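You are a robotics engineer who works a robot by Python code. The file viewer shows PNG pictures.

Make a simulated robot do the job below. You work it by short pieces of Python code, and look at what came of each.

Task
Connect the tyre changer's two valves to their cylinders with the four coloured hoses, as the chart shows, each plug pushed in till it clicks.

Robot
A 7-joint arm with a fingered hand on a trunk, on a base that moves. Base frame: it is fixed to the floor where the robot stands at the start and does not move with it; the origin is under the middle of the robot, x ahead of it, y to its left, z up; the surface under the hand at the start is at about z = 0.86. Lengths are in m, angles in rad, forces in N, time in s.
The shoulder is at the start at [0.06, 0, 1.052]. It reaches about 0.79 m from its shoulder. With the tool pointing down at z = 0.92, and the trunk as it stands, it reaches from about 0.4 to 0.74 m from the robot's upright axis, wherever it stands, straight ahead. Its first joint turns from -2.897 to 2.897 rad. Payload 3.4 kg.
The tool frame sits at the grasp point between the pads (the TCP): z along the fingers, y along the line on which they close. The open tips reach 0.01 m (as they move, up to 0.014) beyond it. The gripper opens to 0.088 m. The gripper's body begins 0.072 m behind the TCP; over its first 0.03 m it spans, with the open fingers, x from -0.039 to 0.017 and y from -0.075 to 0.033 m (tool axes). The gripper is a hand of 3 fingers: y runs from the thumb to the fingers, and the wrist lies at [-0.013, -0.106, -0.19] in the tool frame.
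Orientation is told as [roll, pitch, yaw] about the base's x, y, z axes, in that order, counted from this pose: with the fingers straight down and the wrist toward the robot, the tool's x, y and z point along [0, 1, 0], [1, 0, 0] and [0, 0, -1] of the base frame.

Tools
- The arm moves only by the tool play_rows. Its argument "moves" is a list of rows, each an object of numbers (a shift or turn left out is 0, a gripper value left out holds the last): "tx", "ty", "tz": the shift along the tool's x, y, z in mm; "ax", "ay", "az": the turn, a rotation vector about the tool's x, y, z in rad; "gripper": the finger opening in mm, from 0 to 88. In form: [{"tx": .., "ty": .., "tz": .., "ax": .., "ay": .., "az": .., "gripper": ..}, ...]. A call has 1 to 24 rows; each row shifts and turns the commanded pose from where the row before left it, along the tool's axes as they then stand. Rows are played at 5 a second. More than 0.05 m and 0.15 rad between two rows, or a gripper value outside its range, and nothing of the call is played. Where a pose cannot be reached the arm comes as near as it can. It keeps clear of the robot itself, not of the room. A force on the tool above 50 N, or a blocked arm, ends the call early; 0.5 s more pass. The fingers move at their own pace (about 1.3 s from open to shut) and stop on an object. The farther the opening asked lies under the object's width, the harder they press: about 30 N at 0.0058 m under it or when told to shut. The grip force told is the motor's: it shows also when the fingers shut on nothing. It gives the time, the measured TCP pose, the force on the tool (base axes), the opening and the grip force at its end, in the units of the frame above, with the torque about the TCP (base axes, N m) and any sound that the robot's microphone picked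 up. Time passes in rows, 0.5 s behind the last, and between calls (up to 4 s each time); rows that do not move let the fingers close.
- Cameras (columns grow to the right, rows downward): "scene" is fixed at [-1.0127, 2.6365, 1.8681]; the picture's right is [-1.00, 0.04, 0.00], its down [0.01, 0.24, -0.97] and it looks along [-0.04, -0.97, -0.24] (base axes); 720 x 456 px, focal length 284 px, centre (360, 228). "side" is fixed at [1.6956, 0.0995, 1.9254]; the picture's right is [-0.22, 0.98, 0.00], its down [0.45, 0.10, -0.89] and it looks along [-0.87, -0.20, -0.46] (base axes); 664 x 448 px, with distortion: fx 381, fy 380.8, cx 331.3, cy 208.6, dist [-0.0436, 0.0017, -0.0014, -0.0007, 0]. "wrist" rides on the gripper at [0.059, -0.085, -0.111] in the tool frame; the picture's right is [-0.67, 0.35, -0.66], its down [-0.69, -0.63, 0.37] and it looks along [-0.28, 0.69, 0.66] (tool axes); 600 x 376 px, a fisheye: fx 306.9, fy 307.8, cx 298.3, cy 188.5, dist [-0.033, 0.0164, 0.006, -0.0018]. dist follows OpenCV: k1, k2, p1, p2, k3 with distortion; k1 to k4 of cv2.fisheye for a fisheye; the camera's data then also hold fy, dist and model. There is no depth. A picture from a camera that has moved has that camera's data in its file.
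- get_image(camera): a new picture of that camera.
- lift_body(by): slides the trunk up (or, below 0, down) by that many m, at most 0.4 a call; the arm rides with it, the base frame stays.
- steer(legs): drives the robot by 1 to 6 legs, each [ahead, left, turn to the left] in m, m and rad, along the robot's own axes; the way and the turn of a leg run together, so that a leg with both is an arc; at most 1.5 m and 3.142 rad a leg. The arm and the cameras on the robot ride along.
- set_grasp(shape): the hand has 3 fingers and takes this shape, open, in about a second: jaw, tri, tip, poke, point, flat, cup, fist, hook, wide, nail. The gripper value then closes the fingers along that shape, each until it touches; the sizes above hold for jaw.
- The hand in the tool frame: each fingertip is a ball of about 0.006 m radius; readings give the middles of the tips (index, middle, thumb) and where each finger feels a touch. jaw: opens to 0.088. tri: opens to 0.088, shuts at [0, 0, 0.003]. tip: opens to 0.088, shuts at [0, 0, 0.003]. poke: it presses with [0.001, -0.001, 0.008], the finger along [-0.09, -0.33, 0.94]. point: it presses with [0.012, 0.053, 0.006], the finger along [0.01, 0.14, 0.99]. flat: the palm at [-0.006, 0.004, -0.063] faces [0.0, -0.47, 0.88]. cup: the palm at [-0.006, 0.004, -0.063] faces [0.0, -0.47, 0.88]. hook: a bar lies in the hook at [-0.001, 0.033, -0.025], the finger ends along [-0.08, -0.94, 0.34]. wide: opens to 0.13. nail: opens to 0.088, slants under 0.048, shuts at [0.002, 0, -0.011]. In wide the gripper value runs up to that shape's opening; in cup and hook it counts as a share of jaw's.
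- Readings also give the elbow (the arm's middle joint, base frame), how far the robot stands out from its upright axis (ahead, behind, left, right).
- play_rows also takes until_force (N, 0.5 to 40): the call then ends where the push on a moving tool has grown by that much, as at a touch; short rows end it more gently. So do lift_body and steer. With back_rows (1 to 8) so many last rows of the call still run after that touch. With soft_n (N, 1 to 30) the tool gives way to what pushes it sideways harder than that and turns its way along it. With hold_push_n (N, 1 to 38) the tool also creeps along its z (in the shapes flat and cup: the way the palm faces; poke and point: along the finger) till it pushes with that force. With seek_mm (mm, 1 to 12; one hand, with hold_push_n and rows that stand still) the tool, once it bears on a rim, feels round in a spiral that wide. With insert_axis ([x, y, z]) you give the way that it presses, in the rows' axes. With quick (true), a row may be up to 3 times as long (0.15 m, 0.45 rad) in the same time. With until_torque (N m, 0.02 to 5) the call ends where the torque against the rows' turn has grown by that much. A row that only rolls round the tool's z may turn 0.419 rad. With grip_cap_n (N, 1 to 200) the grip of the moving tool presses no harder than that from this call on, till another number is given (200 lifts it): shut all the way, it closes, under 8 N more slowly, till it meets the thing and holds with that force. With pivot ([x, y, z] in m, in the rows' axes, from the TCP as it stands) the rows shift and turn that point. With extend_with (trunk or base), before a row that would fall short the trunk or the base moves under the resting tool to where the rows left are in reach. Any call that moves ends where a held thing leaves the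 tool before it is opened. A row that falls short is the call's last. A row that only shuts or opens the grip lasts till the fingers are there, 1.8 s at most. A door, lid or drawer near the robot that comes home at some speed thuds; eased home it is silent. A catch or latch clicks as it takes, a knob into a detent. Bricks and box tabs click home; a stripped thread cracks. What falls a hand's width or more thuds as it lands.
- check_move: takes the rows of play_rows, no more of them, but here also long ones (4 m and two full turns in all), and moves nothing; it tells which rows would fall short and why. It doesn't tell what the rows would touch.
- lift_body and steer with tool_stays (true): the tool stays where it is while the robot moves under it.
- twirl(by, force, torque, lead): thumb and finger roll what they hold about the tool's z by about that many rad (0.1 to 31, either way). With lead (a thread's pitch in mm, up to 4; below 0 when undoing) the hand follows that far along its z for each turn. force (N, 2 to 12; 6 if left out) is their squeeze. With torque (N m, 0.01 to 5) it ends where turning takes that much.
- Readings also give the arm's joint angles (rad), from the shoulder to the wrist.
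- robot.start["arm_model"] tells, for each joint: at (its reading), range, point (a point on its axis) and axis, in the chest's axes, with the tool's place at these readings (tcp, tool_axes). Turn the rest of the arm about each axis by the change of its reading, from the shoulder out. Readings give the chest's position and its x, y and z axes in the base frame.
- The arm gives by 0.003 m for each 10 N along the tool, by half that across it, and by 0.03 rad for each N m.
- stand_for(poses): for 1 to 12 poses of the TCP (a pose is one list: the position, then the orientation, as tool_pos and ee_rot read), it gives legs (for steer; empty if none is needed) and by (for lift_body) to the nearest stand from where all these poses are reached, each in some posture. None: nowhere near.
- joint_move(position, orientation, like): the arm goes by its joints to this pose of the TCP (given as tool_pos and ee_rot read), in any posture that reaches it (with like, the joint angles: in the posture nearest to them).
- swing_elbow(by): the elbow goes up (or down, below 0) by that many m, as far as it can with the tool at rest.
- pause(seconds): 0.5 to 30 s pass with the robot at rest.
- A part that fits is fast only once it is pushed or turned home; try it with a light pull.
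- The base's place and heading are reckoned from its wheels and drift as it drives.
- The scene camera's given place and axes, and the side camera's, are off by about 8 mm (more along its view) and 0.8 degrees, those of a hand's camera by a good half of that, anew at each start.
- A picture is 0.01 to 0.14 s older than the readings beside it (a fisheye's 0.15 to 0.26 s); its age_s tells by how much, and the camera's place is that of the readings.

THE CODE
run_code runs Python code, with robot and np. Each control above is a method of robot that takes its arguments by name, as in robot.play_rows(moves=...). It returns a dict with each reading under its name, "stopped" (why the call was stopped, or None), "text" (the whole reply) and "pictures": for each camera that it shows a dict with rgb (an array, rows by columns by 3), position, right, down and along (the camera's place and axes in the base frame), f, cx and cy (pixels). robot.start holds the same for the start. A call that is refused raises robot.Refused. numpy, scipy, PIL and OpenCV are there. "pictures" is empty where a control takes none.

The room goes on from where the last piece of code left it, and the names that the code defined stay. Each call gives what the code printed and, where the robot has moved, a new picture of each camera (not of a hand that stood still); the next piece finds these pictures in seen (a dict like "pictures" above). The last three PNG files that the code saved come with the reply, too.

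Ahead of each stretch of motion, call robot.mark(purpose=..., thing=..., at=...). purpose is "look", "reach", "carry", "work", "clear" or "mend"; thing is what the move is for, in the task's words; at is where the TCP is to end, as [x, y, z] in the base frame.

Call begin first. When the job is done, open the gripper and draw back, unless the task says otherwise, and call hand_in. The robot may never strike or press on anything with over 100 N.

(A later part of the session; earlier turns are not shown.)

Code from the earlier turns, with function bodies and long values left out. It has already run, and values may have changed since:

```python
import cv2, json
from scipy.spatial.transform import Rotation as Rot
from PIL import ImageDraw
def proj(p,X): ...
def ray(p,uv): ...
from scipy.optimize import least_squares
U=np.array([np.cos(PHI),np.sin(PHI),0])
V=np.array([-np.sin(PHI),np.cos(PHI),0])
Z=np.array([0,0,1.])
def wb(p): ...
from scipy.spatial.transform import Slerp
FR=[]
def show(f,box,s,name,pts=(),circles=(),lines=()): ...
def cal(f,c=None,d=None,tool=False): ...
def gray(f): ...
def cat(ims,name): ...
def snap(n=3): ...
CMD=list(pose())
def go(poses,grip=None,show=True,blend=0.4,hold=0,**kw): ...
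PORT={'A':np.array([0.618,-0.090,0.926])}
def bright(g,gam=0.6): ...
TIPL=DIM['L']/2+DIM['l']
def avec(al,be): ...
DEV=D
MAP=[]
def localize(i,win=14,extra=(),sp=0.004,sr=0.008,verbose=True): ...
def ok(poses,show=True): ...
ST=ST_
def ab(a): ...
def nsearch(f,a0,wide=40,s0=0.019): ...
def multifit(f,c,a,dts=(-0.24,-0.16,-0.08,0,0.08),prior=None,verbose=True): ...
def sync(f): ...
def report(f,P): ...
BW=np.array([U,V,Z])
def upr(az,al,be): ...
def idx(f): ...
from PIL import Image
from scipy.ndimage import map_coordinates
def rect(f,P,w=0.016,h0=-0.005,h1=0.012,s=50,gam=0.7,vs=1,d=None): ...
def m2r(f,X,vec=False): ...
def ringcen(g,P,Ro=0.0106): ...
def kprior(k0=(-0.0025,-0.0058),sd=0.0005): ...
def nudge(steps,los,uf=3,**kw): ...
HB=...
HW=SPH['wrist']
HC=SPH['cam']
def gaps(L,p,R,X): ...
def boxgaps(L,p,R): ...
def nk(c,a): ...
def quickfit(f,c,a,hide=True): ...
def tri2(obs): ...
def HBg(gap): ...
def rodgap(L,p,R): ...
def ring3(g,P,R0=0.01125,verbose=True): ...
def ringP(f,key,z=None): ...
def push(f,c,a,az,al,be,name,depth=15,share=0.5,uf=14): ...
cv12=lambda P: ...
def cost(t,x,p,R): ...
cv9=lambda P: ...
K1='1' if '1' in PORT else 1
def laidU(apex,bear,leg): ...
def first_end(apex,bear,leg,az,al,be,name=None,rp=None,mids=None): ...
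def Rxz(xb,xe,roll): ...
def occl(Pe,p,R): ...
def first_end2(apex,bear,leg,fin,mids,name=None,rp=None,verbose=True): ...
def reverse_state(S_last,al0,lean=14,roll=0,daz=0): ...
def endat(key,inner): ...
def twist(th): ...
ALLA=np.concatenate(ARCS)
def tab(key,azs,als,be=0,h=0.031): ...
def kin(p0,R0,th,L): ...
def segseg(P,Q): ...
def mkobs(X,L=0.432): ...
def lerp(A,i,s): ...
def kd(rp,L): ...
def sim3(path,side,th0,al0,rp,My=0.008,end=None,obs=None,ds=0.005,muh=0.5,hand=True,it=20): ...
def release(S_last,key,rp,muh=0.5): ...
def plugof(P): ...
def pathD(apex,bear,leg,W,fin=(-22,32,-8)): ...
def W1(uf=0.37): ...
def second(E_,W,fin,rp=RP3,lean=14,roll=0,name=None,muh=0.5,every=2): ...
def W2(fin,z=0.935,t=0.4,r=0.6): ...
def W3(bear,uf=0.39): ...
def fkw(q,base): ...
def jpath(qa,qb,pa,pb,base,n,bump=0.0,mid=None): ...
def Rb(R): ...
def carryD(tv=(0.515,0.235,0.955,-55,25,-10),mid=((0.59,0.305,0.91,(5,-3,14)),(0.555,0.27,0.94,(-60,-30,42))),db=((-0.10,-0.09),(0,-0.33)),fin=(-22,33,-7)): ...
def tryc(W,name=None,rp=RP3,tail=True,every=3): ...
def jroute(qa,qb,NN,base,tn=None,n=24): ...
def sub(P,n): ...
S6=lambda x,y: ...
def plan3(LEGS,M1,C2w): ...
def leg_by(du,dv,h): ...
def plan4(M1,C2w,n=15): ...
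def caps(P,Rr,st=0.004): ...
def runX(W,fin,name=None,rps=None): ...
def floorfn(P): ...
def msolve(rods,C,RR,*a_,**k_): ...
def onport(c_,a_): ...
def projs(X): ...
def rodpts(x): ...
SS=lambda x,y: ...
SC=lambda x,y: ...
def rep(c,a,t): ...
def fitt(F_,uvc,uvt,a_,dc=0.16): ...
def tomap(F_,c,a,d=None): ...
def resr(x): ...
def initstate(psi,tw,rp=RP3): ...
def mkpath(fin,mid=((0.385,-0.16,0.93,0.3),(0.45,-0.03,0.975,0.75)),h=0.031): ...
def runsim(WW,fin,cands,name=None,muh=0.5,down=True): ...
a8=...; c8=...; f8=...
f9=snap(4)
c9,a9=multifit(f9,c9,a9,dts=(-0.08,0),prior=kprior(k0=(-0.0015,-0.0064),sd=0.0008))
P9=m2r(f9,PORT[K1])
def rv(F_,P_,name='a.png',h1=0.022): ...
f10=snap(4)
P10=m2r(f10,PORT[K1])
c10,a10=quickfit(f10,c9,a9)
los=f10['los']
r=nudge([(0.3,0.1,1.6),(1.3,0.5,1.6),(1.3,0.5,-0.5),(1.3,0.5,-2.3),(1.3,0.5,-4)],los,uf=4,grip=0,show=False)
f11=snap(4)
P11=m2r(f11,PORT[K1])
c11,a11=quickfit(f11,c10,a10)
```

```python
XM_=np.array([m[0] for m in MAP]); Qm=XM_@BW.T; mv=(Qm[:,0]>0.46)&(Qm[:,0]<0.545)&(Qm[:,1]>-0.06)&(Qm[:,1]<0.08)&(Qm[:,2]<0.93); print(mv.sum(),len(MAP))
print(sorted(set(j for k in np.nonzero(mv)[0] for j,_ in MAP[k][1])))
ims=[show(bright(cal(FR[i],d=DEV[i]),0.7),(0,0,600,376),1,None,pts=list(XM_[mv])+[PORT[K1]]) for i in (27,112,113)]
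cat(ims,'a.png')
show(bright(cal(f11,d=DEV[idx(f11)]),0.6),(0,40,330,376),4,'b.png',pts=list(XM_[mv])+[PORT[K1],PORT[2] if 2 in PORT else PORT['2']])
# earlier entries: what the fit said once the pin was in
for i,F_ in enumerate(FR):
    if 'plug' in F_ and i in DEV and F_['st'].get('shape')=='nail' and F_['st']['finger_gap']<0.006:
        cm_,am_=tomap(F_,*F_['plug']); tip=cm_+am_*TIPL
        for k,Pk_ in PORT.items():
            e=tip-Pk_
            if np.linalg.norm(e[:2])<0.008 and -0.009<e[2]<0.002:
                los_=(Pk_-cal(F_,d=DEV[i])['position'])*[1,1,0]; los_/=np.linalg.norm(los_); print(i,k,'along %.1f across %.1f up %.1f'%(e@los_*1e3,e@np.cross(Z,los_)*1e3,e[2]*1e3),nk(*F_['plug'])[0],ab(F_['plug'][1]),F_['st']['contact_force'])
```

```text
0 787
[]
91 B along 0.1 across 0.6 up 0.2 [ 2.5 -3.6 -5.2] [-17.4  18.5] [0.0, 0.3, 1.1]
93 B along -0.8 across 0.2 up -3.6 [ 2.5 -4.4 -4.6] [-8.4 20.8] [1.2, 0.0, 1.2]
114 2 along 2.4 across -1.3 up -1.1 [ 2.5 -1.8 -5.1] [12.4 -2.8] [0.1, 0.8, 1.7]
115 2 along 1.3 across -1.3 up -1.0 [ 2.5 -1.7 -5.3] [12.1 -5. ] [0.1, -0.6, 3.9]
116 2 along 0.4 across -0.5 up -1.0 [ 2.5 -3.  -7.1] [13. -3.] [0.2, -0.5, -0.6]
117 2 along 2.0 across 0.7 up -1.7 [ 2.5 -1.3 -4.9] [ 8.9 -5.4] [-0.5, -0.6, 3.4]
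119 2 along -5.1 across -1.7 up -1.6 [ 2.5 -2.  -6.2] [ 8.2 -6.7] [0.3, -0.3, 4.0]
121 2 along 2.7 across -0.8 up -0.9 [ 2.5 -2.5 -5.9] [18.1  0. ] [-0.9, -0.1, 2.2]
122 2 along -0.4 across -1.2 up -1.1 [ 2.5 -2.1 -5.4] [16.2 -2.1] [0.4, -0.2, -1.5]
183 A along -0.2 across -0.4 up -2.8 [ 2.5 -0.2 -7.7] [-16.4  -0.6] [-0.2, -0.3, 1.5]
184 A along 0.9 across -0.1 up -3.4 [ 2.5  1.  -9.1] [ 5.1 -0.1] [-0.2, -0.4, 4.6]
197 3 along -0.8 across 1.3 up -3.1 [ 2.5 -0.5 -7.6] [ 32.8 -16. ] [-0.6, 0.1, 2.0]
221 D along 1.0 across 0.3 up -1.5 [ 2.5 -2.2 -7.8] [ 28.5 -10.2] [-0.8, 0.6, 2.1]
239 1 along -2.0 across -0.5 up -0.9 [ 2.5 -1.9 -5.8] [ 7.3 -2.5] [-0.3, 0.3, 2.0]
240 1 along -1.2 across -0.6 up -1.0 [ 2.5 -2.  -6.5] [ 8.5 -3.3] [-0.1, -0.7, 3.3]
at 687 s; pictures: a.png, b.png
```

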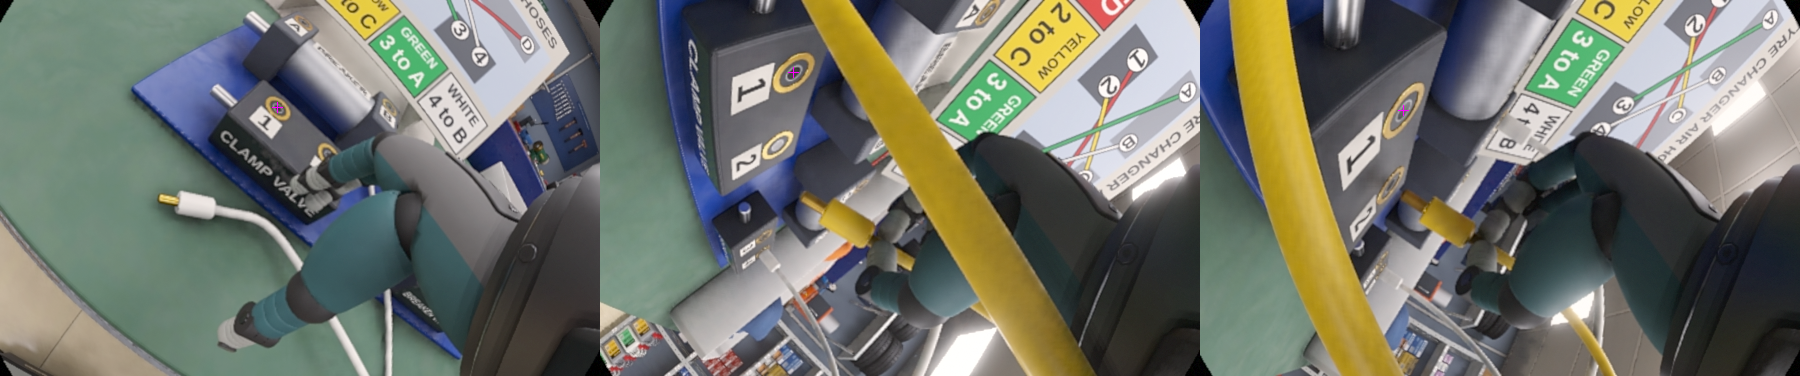

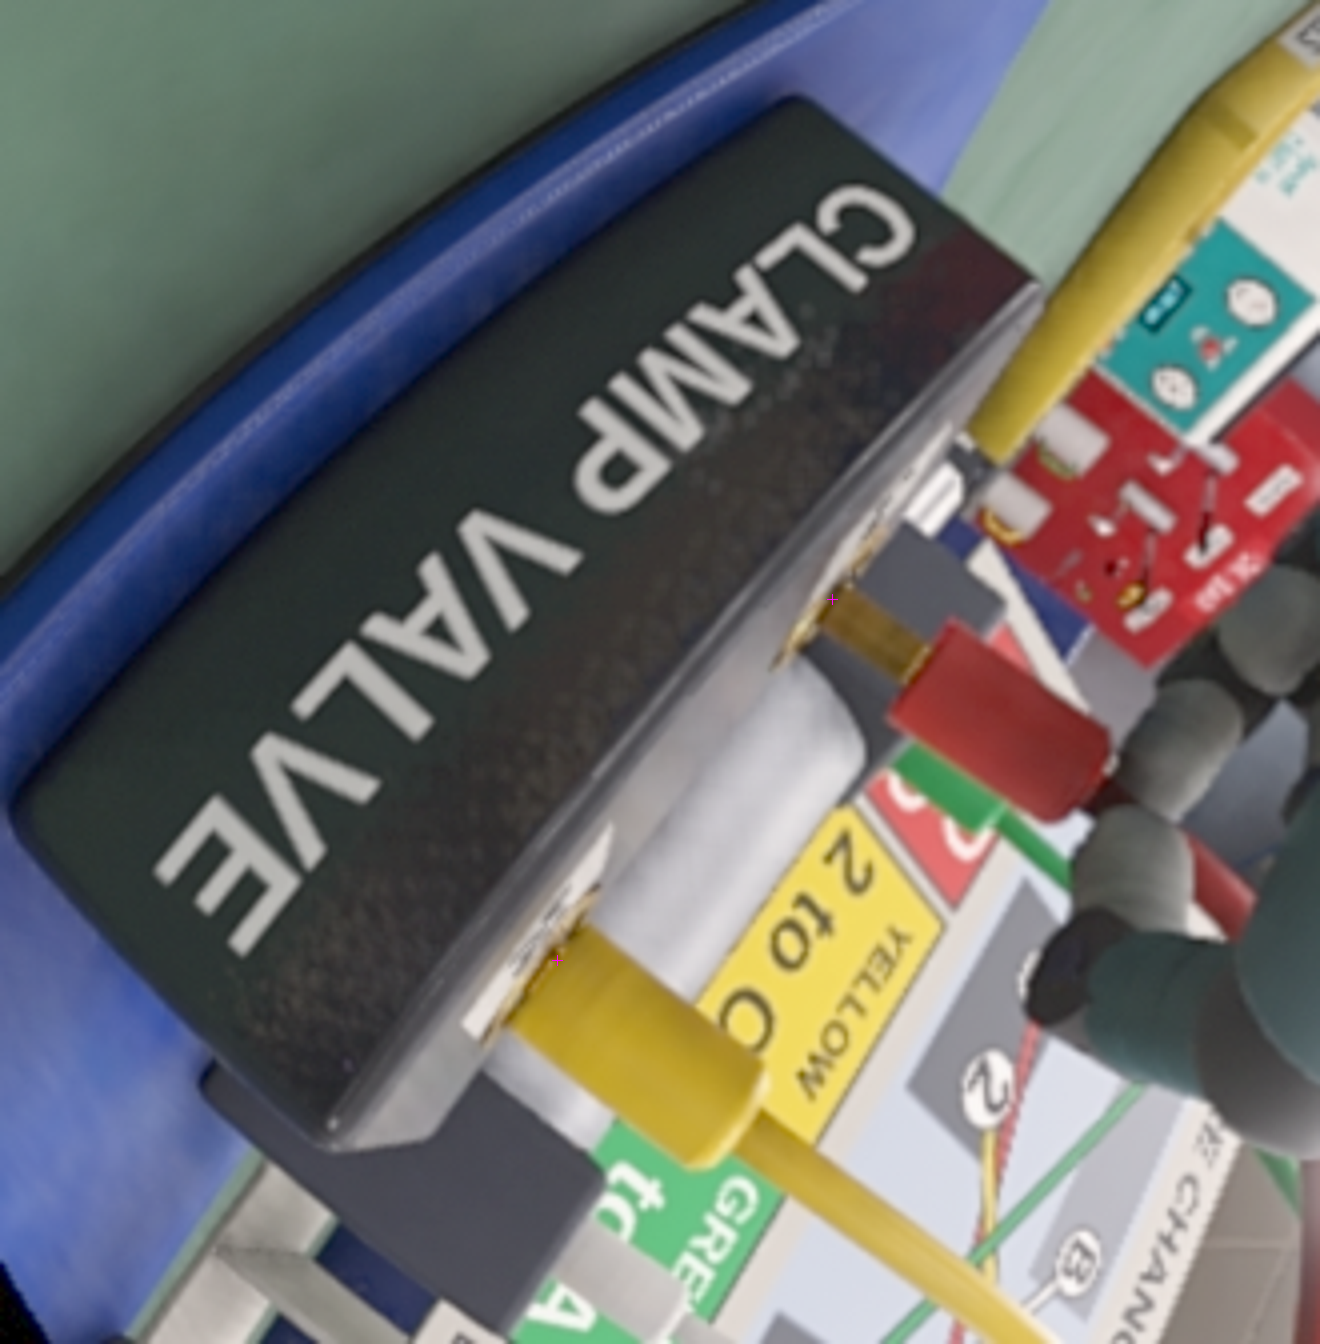

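```python
kf=-(wb(PORT[2 if 2 in PORT else '2'])[0]-wb(PORT[K1])[0])/(wb(PORT[K1])[1]-wb(PORT[2 if 2 in PORT else '2'])[1]); print(kf)
kf=-0.034
vs_=np.arange(0.052,-0.046,-1e-4); zs_=np.arange(0.900,0.872,-1e-4)
def face(i,u0,d=None):
    X=(u0+kf*vs_)[None,:,None]*U+vs_[None,:,None]*V+zs_[:,None,None]*Z
    uv=proj(cal(FR[i],d=DEV[i] if d is None else d),X).astype(np.float32)
    return cv2.remap(gray(FR[i]).astype(np.float32),uv[...,0],uv[...,1],cv2.INTER_CUBIC),uv
frs=[27,112,236,237,238,239,240]
u0=0.479
ims=[face(i,u0)[0] for i in frs]; ims=[np.clip((I-np.percentile(I,5))/(np.percentile(I,99)-np.percentile(I,5)),0,1)*255 for I in ims]
Image.fromarray(np.vstack(ims[:5]).astype(np.uint8)).save('a.png')
```

```text
-0.0340485200927089
at 687 s; pictures: a.png
```

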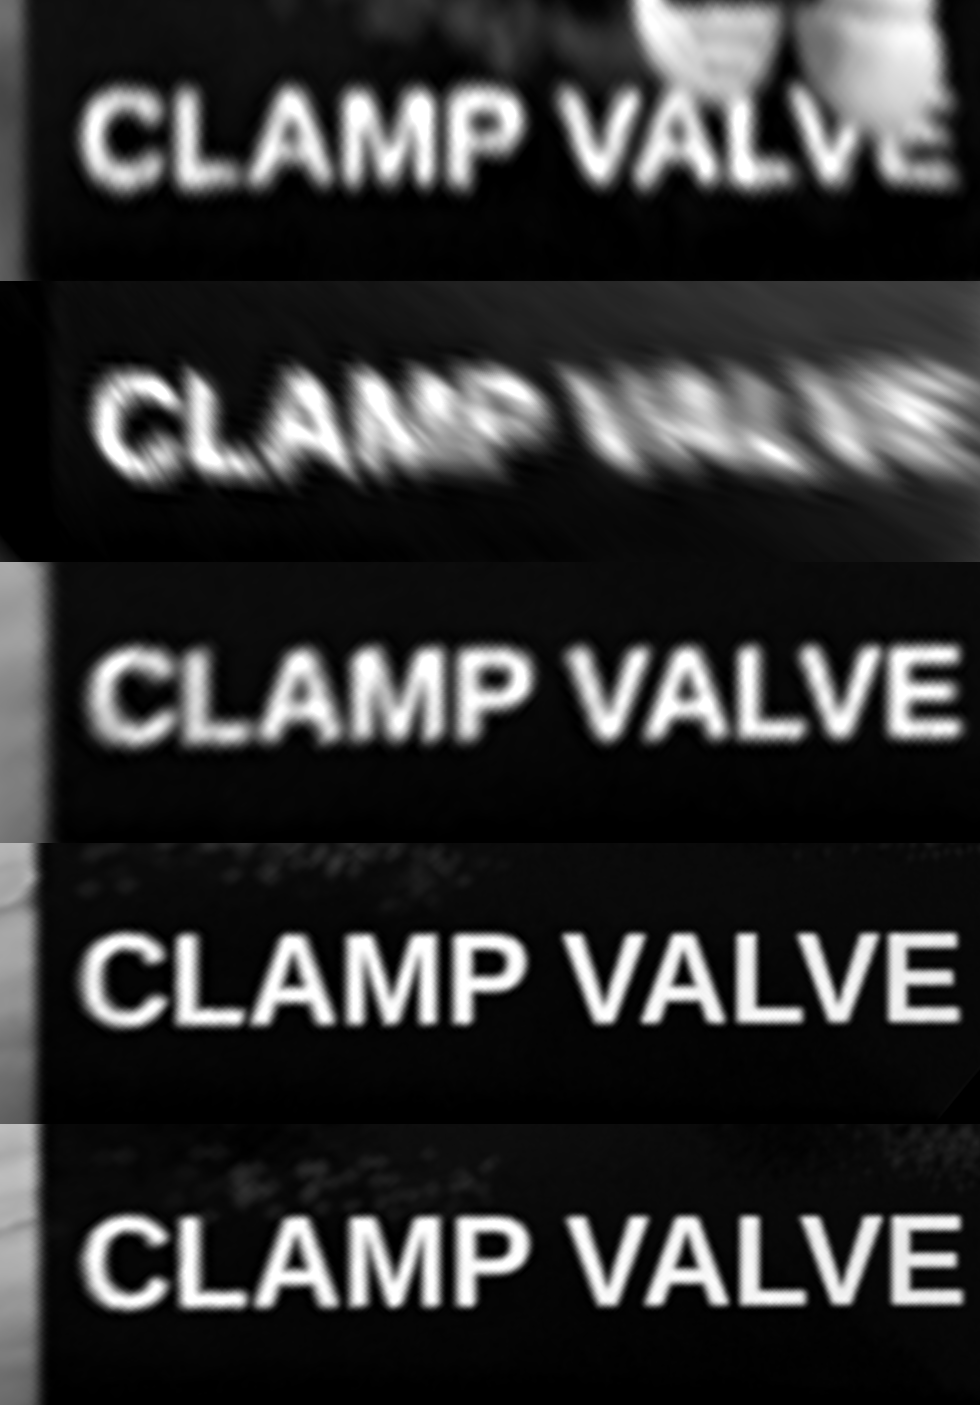

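```python
ref=face(237,u0)[0]; LX=[123,210,292,392,490,603,684,768,838,925]; obs=[]
def sub2(C):
    a,b=np.unravel_index(C.argmax(),C.shape); 
    if a in(0,C.shape[0]-1) or b in (0,C.shape[1]-1): return None
    return b-(C[a,b+1]-C[a,b-1])/2/(C[a,b+1]+C[a,b-1]-2*C[a,b]),a-(C[a+1,b]-C[a-1,b])/2/(C[a+1,b]+C[a-1,b]-2*C[a,b]),C[a,b]
frs=[27,112,236,237,238,239,240]
for i in frs:
    I,uv=face(i,u0); Ip=cv2.copyMakeBorder(I,0,0,60,60,cv2.BORDER_REPLICATE); Rp_=cv2.copyMakeBorder(ref,0,0,60,60,cv2.BORDER_REPLICATE); o=[]
    for j,x in enumerate(LX):
        if i==27 and j>5: continue
        if i==112 and j>4: continue
        sg=7; T_=cv2.GaussianBlur(Rp_,(0,0),sg)[137-65:137+66,x+60-50:x+60+51]; S_=cv2.GaussianBlur(Ip,(0,0),sg)[137-95:137+96,x+60-80:x+60+81]
        m_=sub2(cv2.matchTemplate(S_,T_,cv2.TM_CCOEFF_NORMED))
        if m_ is None or m_[2]<0.85: continue
        xx,yy=x+m_[0]-30,137+m_[1]-30; q=np.array([map_coordinates(uv[...,k],[[yy],[xx]],order=1)[0] for k in (0,1)]); obs.append((i,j,q)); o.append((j,round(m_[0]-30,1),round(m_[1]-30,1)))
    print(i,o)
robs=[]
for i in (13,27,112,113,236):
    g_=cal(FR[i],d=DEV[i]); rc=ringcen(g_,PORT[K1]); robs.append((i,proj(g_,rc[0])))
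lat={237:587,238:595,239:583,240:586}; lobs=[]
for i,x in lat.items():
    g_=cal(FR[i]); Pr=m2r(FR[i],PORT[K1]); l_=(Pr-g_['position'])*[1,1,0]; l_/=np.linalg.norm(l_); lobs.append((i,proj(g_,Pr+np.cross(l_,Z)*(x/36-16)*1e-3)))
allf=sorted(set(frs)|{13,113}); fi={i:k for k,i in enumerate(allf)}
def unp(x): return x[:2],x[2:22].reshape(10,2),x[22:25],x[25:].reshape(-1,6)
def resb(x):
    pl,Lt,Pp,Dv=unp(x); Xl=(pl[0]+pl[1]*Lt[:,0])[:,None]*U+Lt[:,:1]*V+Lt[:,1:]*Z; G_={i:cal(FR[i],d=Dv[fi[i]]) for i in allf}; r=[]
    for i,j,q in obs: r+=list((proj(G_[i],Xl[j])-q)/0.25)
    for i,q in robs: r+=list((proj(G_[i],Pp)-q)/0.4)
    for i,q in lobs:
        d_=ray(G_[i],q); l_=d_*[1,1,0]; l_/=np.linalg.norm(l_); r.append((Pp-G_[i]['position'])@np.cross(l_,Z)/0.0002)
    for i in allf: r+=list((Dv[fi[i]]-DEV[i])/[0.001,0.001,0.0006,0.0015,0.0015,0.003])
    r.append((pl[1]+0.034)/0.004)
    return np.array(r)
x0=np.r_[u0,kf,np.array([[0.052-x*1e-4,0.9-0.0137] for x in LX]).ravel(),PORT[K1],np.array([DEV[i] for i in allf]).ravel()]
sb=least_squares(resb,x0,x_scale=1e-3); pl,Lt,Pp,Dv=unp(sb.x); Cv=np.linalg.inv(sb.jac.T@sb.jac)
print('rms',np.sqrt(2*sb.cost/len(sb.fun)),pl,np.round(wb(Pp-PORT[K1])*1e3,1))
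PL={}
for i in (236,237,238,239,240):
    def e_(x):
        _,_,Pq,Dq=unp(x); d=Dq[fi[i]]; cm_,am_=tomap(FR[i],*FR[i]['plug'],d); l_=(Pq-cal(FR[i],d=d)['position'])*[1,1,0]; l_/=np.linalg.norm(l_); e=cm_+am_*TIPL-Pq; return np.array([e@l_,e@np.cross(Z,l_),e[2]])
    Jx=np.array([(e_(sb.x+1e-5*np.eye(len(x0))[k])-e_(sb.x))/1e-5 for k in range(len(x0))]).T
    print(i,'tip-port',np.round(e_(sb.x)*1e3,1),'sd',np.round(np.sqrt(np.diag(Jx@Cv@Jx.T))*1e3,2),'dev change',np.round((Dv[fi[i]]-DEV[i])*1e3,1))
```

```text
27 [(0, np.float64(0.3), np.float64(1.1)), (1, np.float64(-0.5), np.float64(1.1)), (2, np.float64(-1.8), np.float64(-0.2)), (3, np.float64(-2.7), np.float64(0.9)), (4, np.float64(-3.6), np.float64(0.8)), (5, np.float64(-5.1), np.float64(0.3))]
112 [(0, np.float64(14.5), np.float64(6.6)), (1, np.float64(13.8), np.float64(7.2)), (2, np.float64(12.8), np.float64(4.9)), (3, np.float64(12.6), np.float64(4.0)), (4, np.float64(13.3), np.float64(4.4))]
236 [(0, np.float64(9.4), np.float64(-2.7)), (1, np.float64(8.5), np.float64(-3.2)), (2, np.float64(7.3), np.float64(-2.9)), (3, np.float64(6.5), np.float64(-3.6)), (4, np.float64(5.7), np.float64(-3.6)), (5, np.float64(4.0), np.float64(-4.1)), (6, np.float64(3.4), np.float64(-3.9)), (7, np.float64(2.4), np.float64(-4.6)), (8, np.float64(1.7), np.float64(-4.8)), (9, np.float64(1.6), np.float64(-4.9))]
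237 [(0, np.float64(-0.0), np.float64(0.0)), (1, np.float64(-0.0), np.float64(0.0)), (2, np.float64(-0.0), np.float64(0.0)), (3, np.float64(0.0), np.float64(0.0)), (4, np.float64(0.0), np.float64(0.0)), (5, np.float64(-0.0), np.float64(0.0)), (6, np.float64(-0.0), np.float64(0.0)), (7, np.float64(0.0), np.float64(0.0)), (8, np.float64(-0.0), np.float64(0.0)), (9, np.float64(0.0), np.float64(0.0))]
238 [(0, np.float64(2.6), np.float64(1.5)), (1, np.float64(3.0), np.float64(1.5)), (2, np.float64(3.1), np.float64(1.2)), (3, np.float64(3.1), np.float64(1.3)), (4, np.float64(3.3), np.float64(1.4)), (5, np.float64(3.3), np.float64(1.3)), (6, np.float64(3.4), np.float64(1.4)), (7, np.float64(3.2), np.float64(1.3)), (8, np.float64(3.3), np.float64(1.4)), (9, np.float64(3.4), np.float64(1.4))]
239 [(0, np.float64(-0.4), np.float64(-1.8)), (1, np.float64(-0.1), np.float64(-1.6)), (2, np.float64(0.4), np.float64(-1.9)), (3, np.float64(0.5), np.float64(-2.1)), (4, np.float64(0.9), np.float64(-1.6)), (5, np.float64(1.3), np.float64(-1.2)), (6, np.float64(1.5), np.float64(-1.1)), (7, np.float64(1.6), np.float64(-0.9)), (8, np.float64(1.8), np.float64(-0.9)), (9, np.float64(2.1), np.float64(-0.8))]
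240 [(0, np.float64(-3.1), np.float64(-0.8)), (1, np.float64(-2.5), np.float64(-0.5)), (2, np.float64(-2.1), np.float64(-0.8)), (3, np.float64(-1.8), np.float64(-1.0)), (4, np.float64(-1.3), np.float64(-0.4)), (5, np.float64(-0.7), np.float64(0.0)), (6, np.float64(-0.4), np.float64(0.1)), (7, np.float64(-0.2), np.float64(0.3)), (8, np.float64(0.2), np.float64(0.4)), (9, np.float64(0.6), np.float64(0.5))]
rms 0.2107950112487243 [ 0.47858552 -0.03656576] [ 0.  -0.4 -0.2]
236 tip-port [-62.6  -0.7  32.8] sd [0.71 0.09 0.4 ] dev change [-0.8  0.2  0.2  0.6 -0.  -0.7]
237 tip-port [-0.4  1.2 11.3] sd [0.53 0.11 0.23] dev change [ 0.2  0.  -0.   0.2 -0.1 -0.3]
238 tip-port [-2.6 -0.6  3. ] sd [0.53 0.11 0.21] dev change [ 0.4  0.3  0.1  0.3 -0.  -0.9]
239 tip-port [-1.3 -0.2 -0.8] sd [0.53 0.11 0.21] dev change [ 0.5  0.2 -0.2 -0.5  0.1 -0.7]
240 tip-port [-0.5 -0.4 -0.9] sd [0.52 0.11 0.21] dev change [ 0.6  0.1 -0.1 -0.6 -0.   0.6]
at 687 s; pictures: none, as the robot has not moved
```

```python
PORT1L=Pp.copy(); XL1=(pl[0]+pl[1]*Lt[:,0])[:,None]*U+Lt[:,:1]*V+Lt[:,1:]*Z
def loc1(F_):
    i=idx(F_); localize(i,verbose=False); I,uv=face(i,u0); Ip=cv2.copyMakeBorder(I,0,0,60,60,cv2.BORDER_REPLICATE); Rp_=cv2.copyMakeBorder(ref,0,0,60,60,cv2.BORDER_REPLICATE); ex=[]
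    for j,x in enumerate(LX):
        T_=cv2.GaussianBlur(Rp_,(0,0),7)[137-65:137+66,x+60-50:x+60+51]; S_=cv2.GaussianBlur(Ip,(0,0),7)[137-95:137+96,x+60-80:x+60+81]
        m_=sub2(cv2.matchTemplate(S_,T_,cv2.TM_CCOEFF_NORMED))
        if m_ is None or m_[2]<0.85: continue
        xx,yy=x+m_[0]-30,137+m_[1]-30; ex.append((XL1[j],np.array([map_coordinates(uv[...,k],[[yy],[xx]],order=1)[0] for k in (0,1)]),0.15))
    localize(i,extra=ex); print('hand',np.round(wb(F_['tp']+DEV[i][:3])*1e3,1)); return m2r(F_,PORT1L)
for F_ in (f9,f10,f11): report(F_,loc1(F_))
sync(f11); los=f11['los']
r=nudge([(0,0,2),(0.5,-0.1,3.6),(0.9,-0.3,3.6)],los,uf=8,grip=0,show=False); print(r['stopped'],r['contact_force'],r['fingertips'])
f12=snap(8); P12=loc1(f12); c12,a12=quickfit(f12,c11,a11); report(f12,P12); c12,a12=multifit(f12,c12,a12,dts=(-0.08,0,0.08),prior=kprior(k0=(-0.0015,-0.0064),sd=0.0008)); report(f12,P12); rv(f12,P12,h1=0.036)
```

```text
localized 244 inl 235 med px 0.26 dev [4.7 6.9 0.3 1.6 0.6 4.3] sd [0.1 0.  0.  0.5 0.2 0.2] extra [0.1 0.  0.  0.1 0.  0.  0.  0.  0.  0. ]
hand [522.5  29.6 955. ]
tip-port: along sight -2.6 across -0.6 up 3.0 axis [-0.047 -0.061 -0.997]
localized 222 inl 216 med px 0.28 dev [ 2.5  5.6  0.3 -0.3 -0.2  3.6] sd [0.1 0.  0.  0.5 0.2 0.2] extra [0.  0.  0.  0.1 0.  0.  0.  0.  0.  0. ]
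hand [523.4  30.7 950.2]
tip-port: along sight -1.3 across -0.2 up -0.8 axis [-0.052 -0.062 -0.997]
localized 217 inl 211 med px 0.29 dev [ 3.3  7.3 -0.5  0.4  0.3  3.8] sd [0.1 0.  0.  0.5 0.2 0.2] extra [0.  0.  0.  0.1 0.  0.  0.  0.  0.  0. ]
hand [523.9  31.7 949.8]
tip-port: along sight -0.5 across -0.4 up -0.9 axis [-0.031 -0.078 -0.996]
at [ 0.513  -0.111   0.9519] off mm [ 0.5 -1.2 -2. ] rot [ 0.001  0.001 -0.001]
None [0.8, -0.3, 0.7] [[0.003, 0.0044, -0.0108], [-0.0067, -0.0016, -0.0491], [0.0015, -0.0098, -0.0118]]
localized 225 inl 217 med px 0.26 dev [ 3.3  8.4 -0.2 -1.3  1.   4.9] sd [0.1 0.  0.  0.5 0.2 0.2] extra [0. 0. 0. 0. 0. 0. 0. 0. 0. 0.]
hand [525.4  31.9 951.7]
fit n [57] rms px 0.35 sd mm/mrad [ 0.2  0.4  0.6 13.9 21.4]
plug [23.3 -3.2 -3.8] [ 5.7 -3.1] (array([ 2.5, -2.1, -5.9]), 2.01) rms 2.7
tip-port: along sight -0.6 across 0.1 up -0.5 axis [-0.082 -0.069 -0.994]
   -0.08 k [-2.5 -6.3] [ 5.5 -3.3] cost 0.1790 tip [48.4 -5.1 -2. ]
   0 k [-2.5 -6.3] [ 4.8 -3.5] cost 0.1787 tip [48.5 -5.4 -2.5]
   0.08 k [-2.1 -5.5] [ 0.7 -6.1] cost 0.1789 tip [48.6 -6.9 -4.9]
tip-port: along sight -2.0 across 0.1 up -0.7 axis [-0.098 -0.075 -0.992]
at 688 s; pictures: scene, wrist, side, a.png
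```

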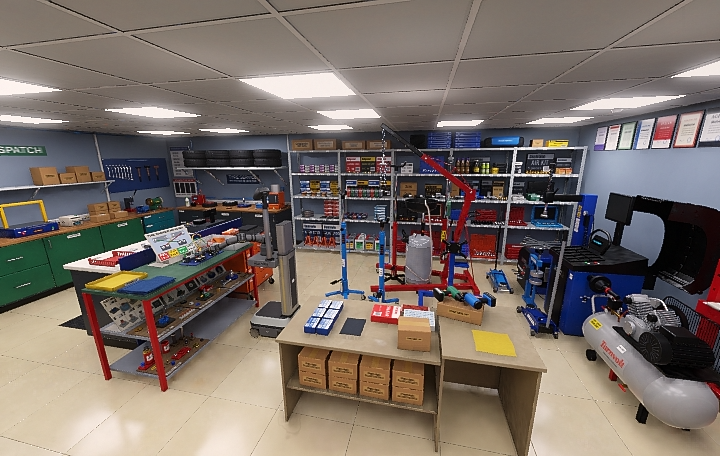

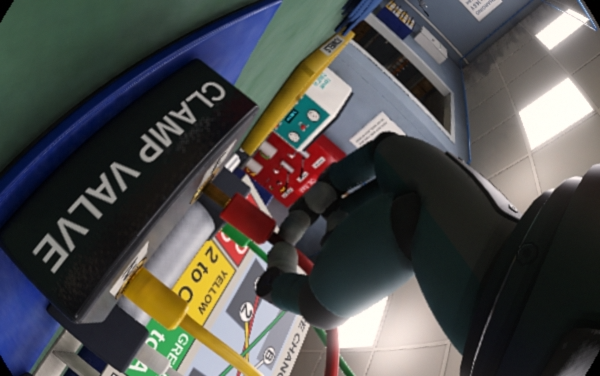

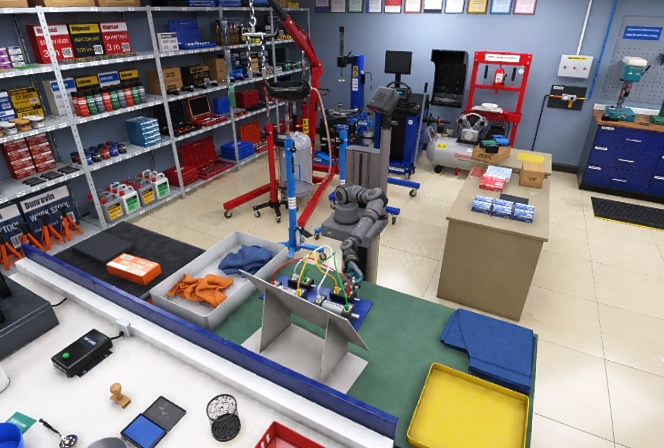

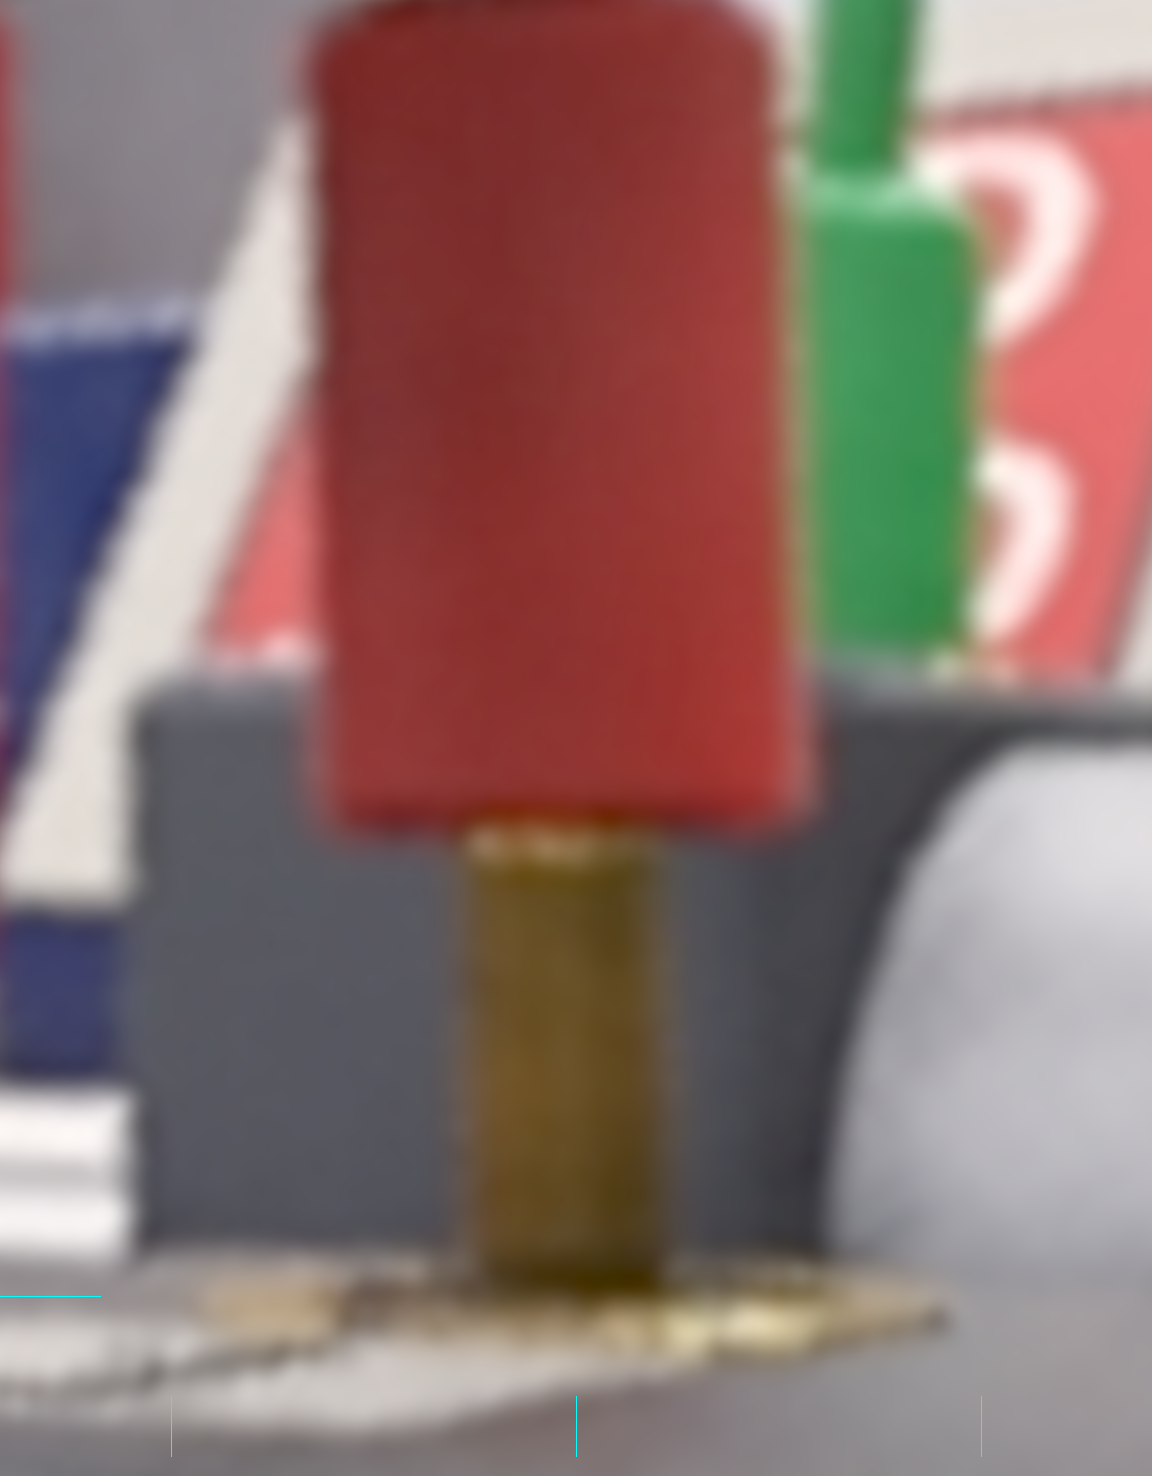

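```python
los=f12['los']
r=nudge([(0.3,0,-0.2),(0.3,0,-2.5),(0.3,0,-4.5),(0.3,0,-6)],los,uf=3.5,grip=0,show=False); print(r['stopped'],r['contact_force'],r.get('heard'),r['fingertips'])
f13=snap(6); P13=loc1(f13); c13,a13=quickfit(f13,c12,a12); report(f13,P13); rv(f13,P13,h1=0.036)
```

```text
at [ 0.5126 -0.1095  0.9506] off mm [-0.3  0.8  3.5] rot [-0.     0.001  0.001]
stopped in row 4: the force on the tool changed by as much as was asked; the commanded pose now lies on the row's line, as far along as the tool got [-0.5, 0.2, 2.9] None [[0.0037, 0.0033, -0.01], [-0.0067, -0.0016, -0.0491], [0.0015, -0.0098, -0.0118]]
localized 221 inl 214 med px 0.26 dev [ 4.1  7.2 -0.3  0.4 -0.5  3.9] sd [0.1 0.  0.  0.5 0.2 0.2] extra [0.  0.  0.  0.1 0.  0.  0.  0.  0.1 0. ]
hand [525.8  32.4 950.3]
fit n [57] rms px 0.38 sd mm/mrad [ 0.2  0.5  0.7 23.5 36. ]
plug [22.1 -3.1 -3.6] [ 4.1 -4.9] (array([ 2.5, -1.4, -5. ]), 2.01) rms 2.9
tip-port: along sight -0.5 across -0.1 up -0.7 axis [-0.111 -0.099 -0.989]
at 690 s; pictures: scene, wrist, side, a.png
```

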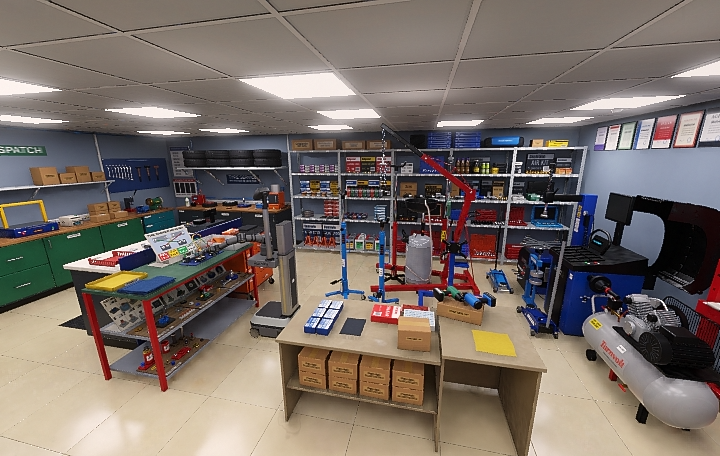

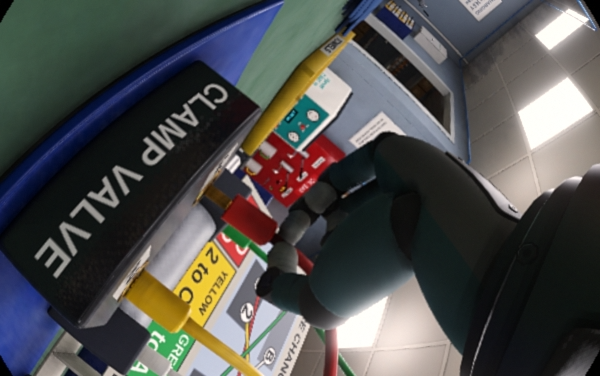

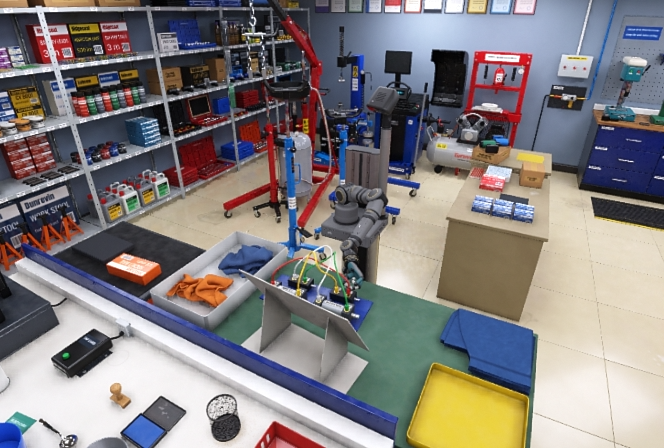

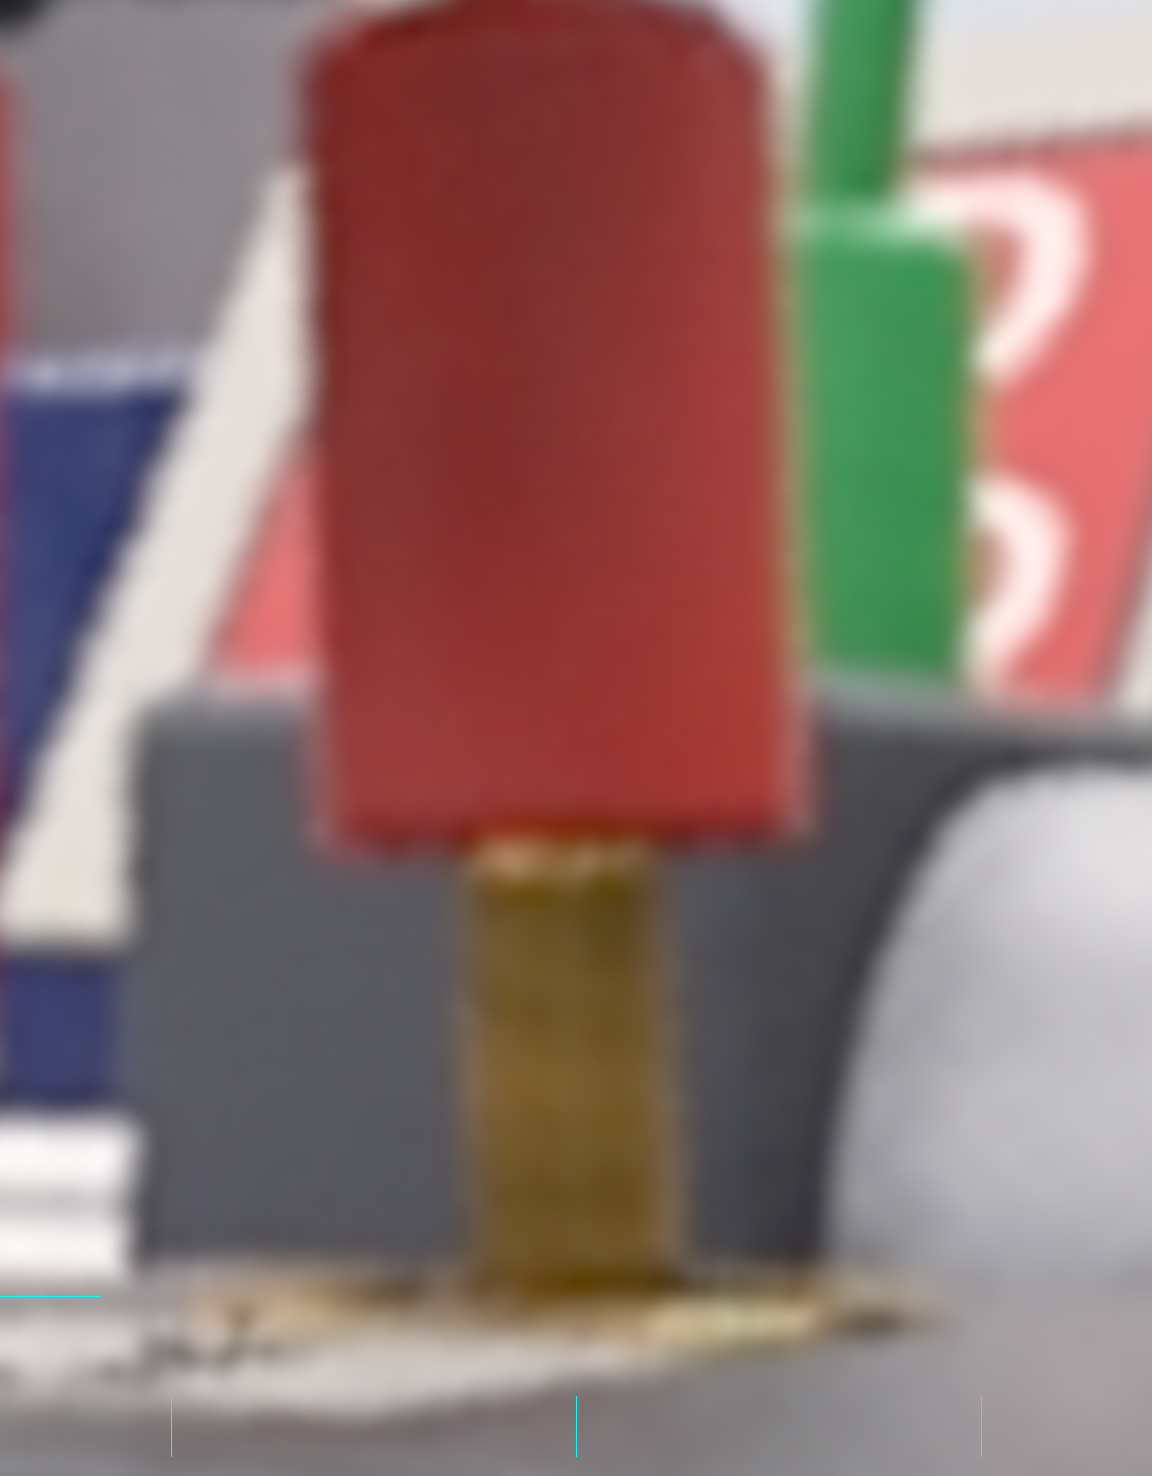

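```python
sync(f13); p,R=CMD
cX,aX=np.array([0.0221,-0.0030,-0.0035]),avec(5,-4.3); kX=cX+aX*(0.003-cX[0])/aX[0]; tipW=p+R@(cX+aX*TIPL); N0=p+R@kX; Ln=np.linalg.norm(N0-tipW); print(np.round(wb(N0-tipW)*1e3,1))
R1=upr(-30,9,0); slr=Slerp([0,1],Rot.from_matrix([R,R1])); PP=[]
for t in (0.1,0.3,0.5,0.7,0.9,1):
    dv=(N0-tipW)*(1-t*0.85)*[1,1,0]; N=tipW+dv+Z*np.sqrt(Ln**2-dv@dv); R_=slr(t).as_matrix(); PP.append((N-R_@kX,R_))
print(ok(PP),[int(boxgaps(HB[2:]+HC+HW,*w).min()*1e3) for w in PP],[int(gaps(HB+HC+HW,*w,ALLA).min()*1e3) for w in PP], ST['joint angles'])
robot.mark(purpose='mend',thing='red hose plug on the rim of port 1',at=[float(x) for x in PP[-1][0]])
r=go(PP,grip=0,until_force=5,show=False); print(r['stopped'],r['contact_force'],r.get('heard'),r['fingertips'])
f14=snap(6); P14=loc1(f14); c14,a14=nsearch(f14,avec(9,0)); c14,a14=quickfit(f14,c14,a14); report(f14,P14); rv(f14,P14,h1=0.036)
```

```text
[ 4.2  4.  43.9]
True [24, 26, 29, 30, 29, 29] [24, 27, 31, 34, 35, 36] [1.96, -1.251, 2.061, 1.496, -0.126, -0.74, -0.396]
at [ 0.5076 -0.1156  0.9514] off mm [-0.  -1.3  0.4] rot [ 0.005 -0.002 -0.001]
None [0.3, -0.2, 0.5] None [[0.0039, 0.0038, -0.0101], [-0.0067, -0.0016, -0.0491], [0.0015, -0.0098, -0.0118]]
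localized 238 inl 233 med px 0.17 dev [ 4.   8.3 -0.7 -0.6  1.7  4.7] sd [0.1 0.  0.  0.3 0.2 0.2] extra [0.1 0.1 0.  0.  0.  0.  0.1 0.  0.1 0.1]
hand [522.   26.3 950.7]
search [19.   2.  19.5  0.   0. ] 38.9
fit n [57] rms px 0.2 sd mm/mrad [ 0.1  0.2  0.4  9.9 14.9]
plug [21.7 -2.5 -1.6] [ 9.9 -3.7] (array([ 2.5, -1.3, -4.9]), 2.04) rms 3.3
tip-port: along sight -0.0 across -2.1 up -0.6 axis [-0.018 -0.058 -0.998]
at 692 s; pictures: scene, wrist, side, a.png
```

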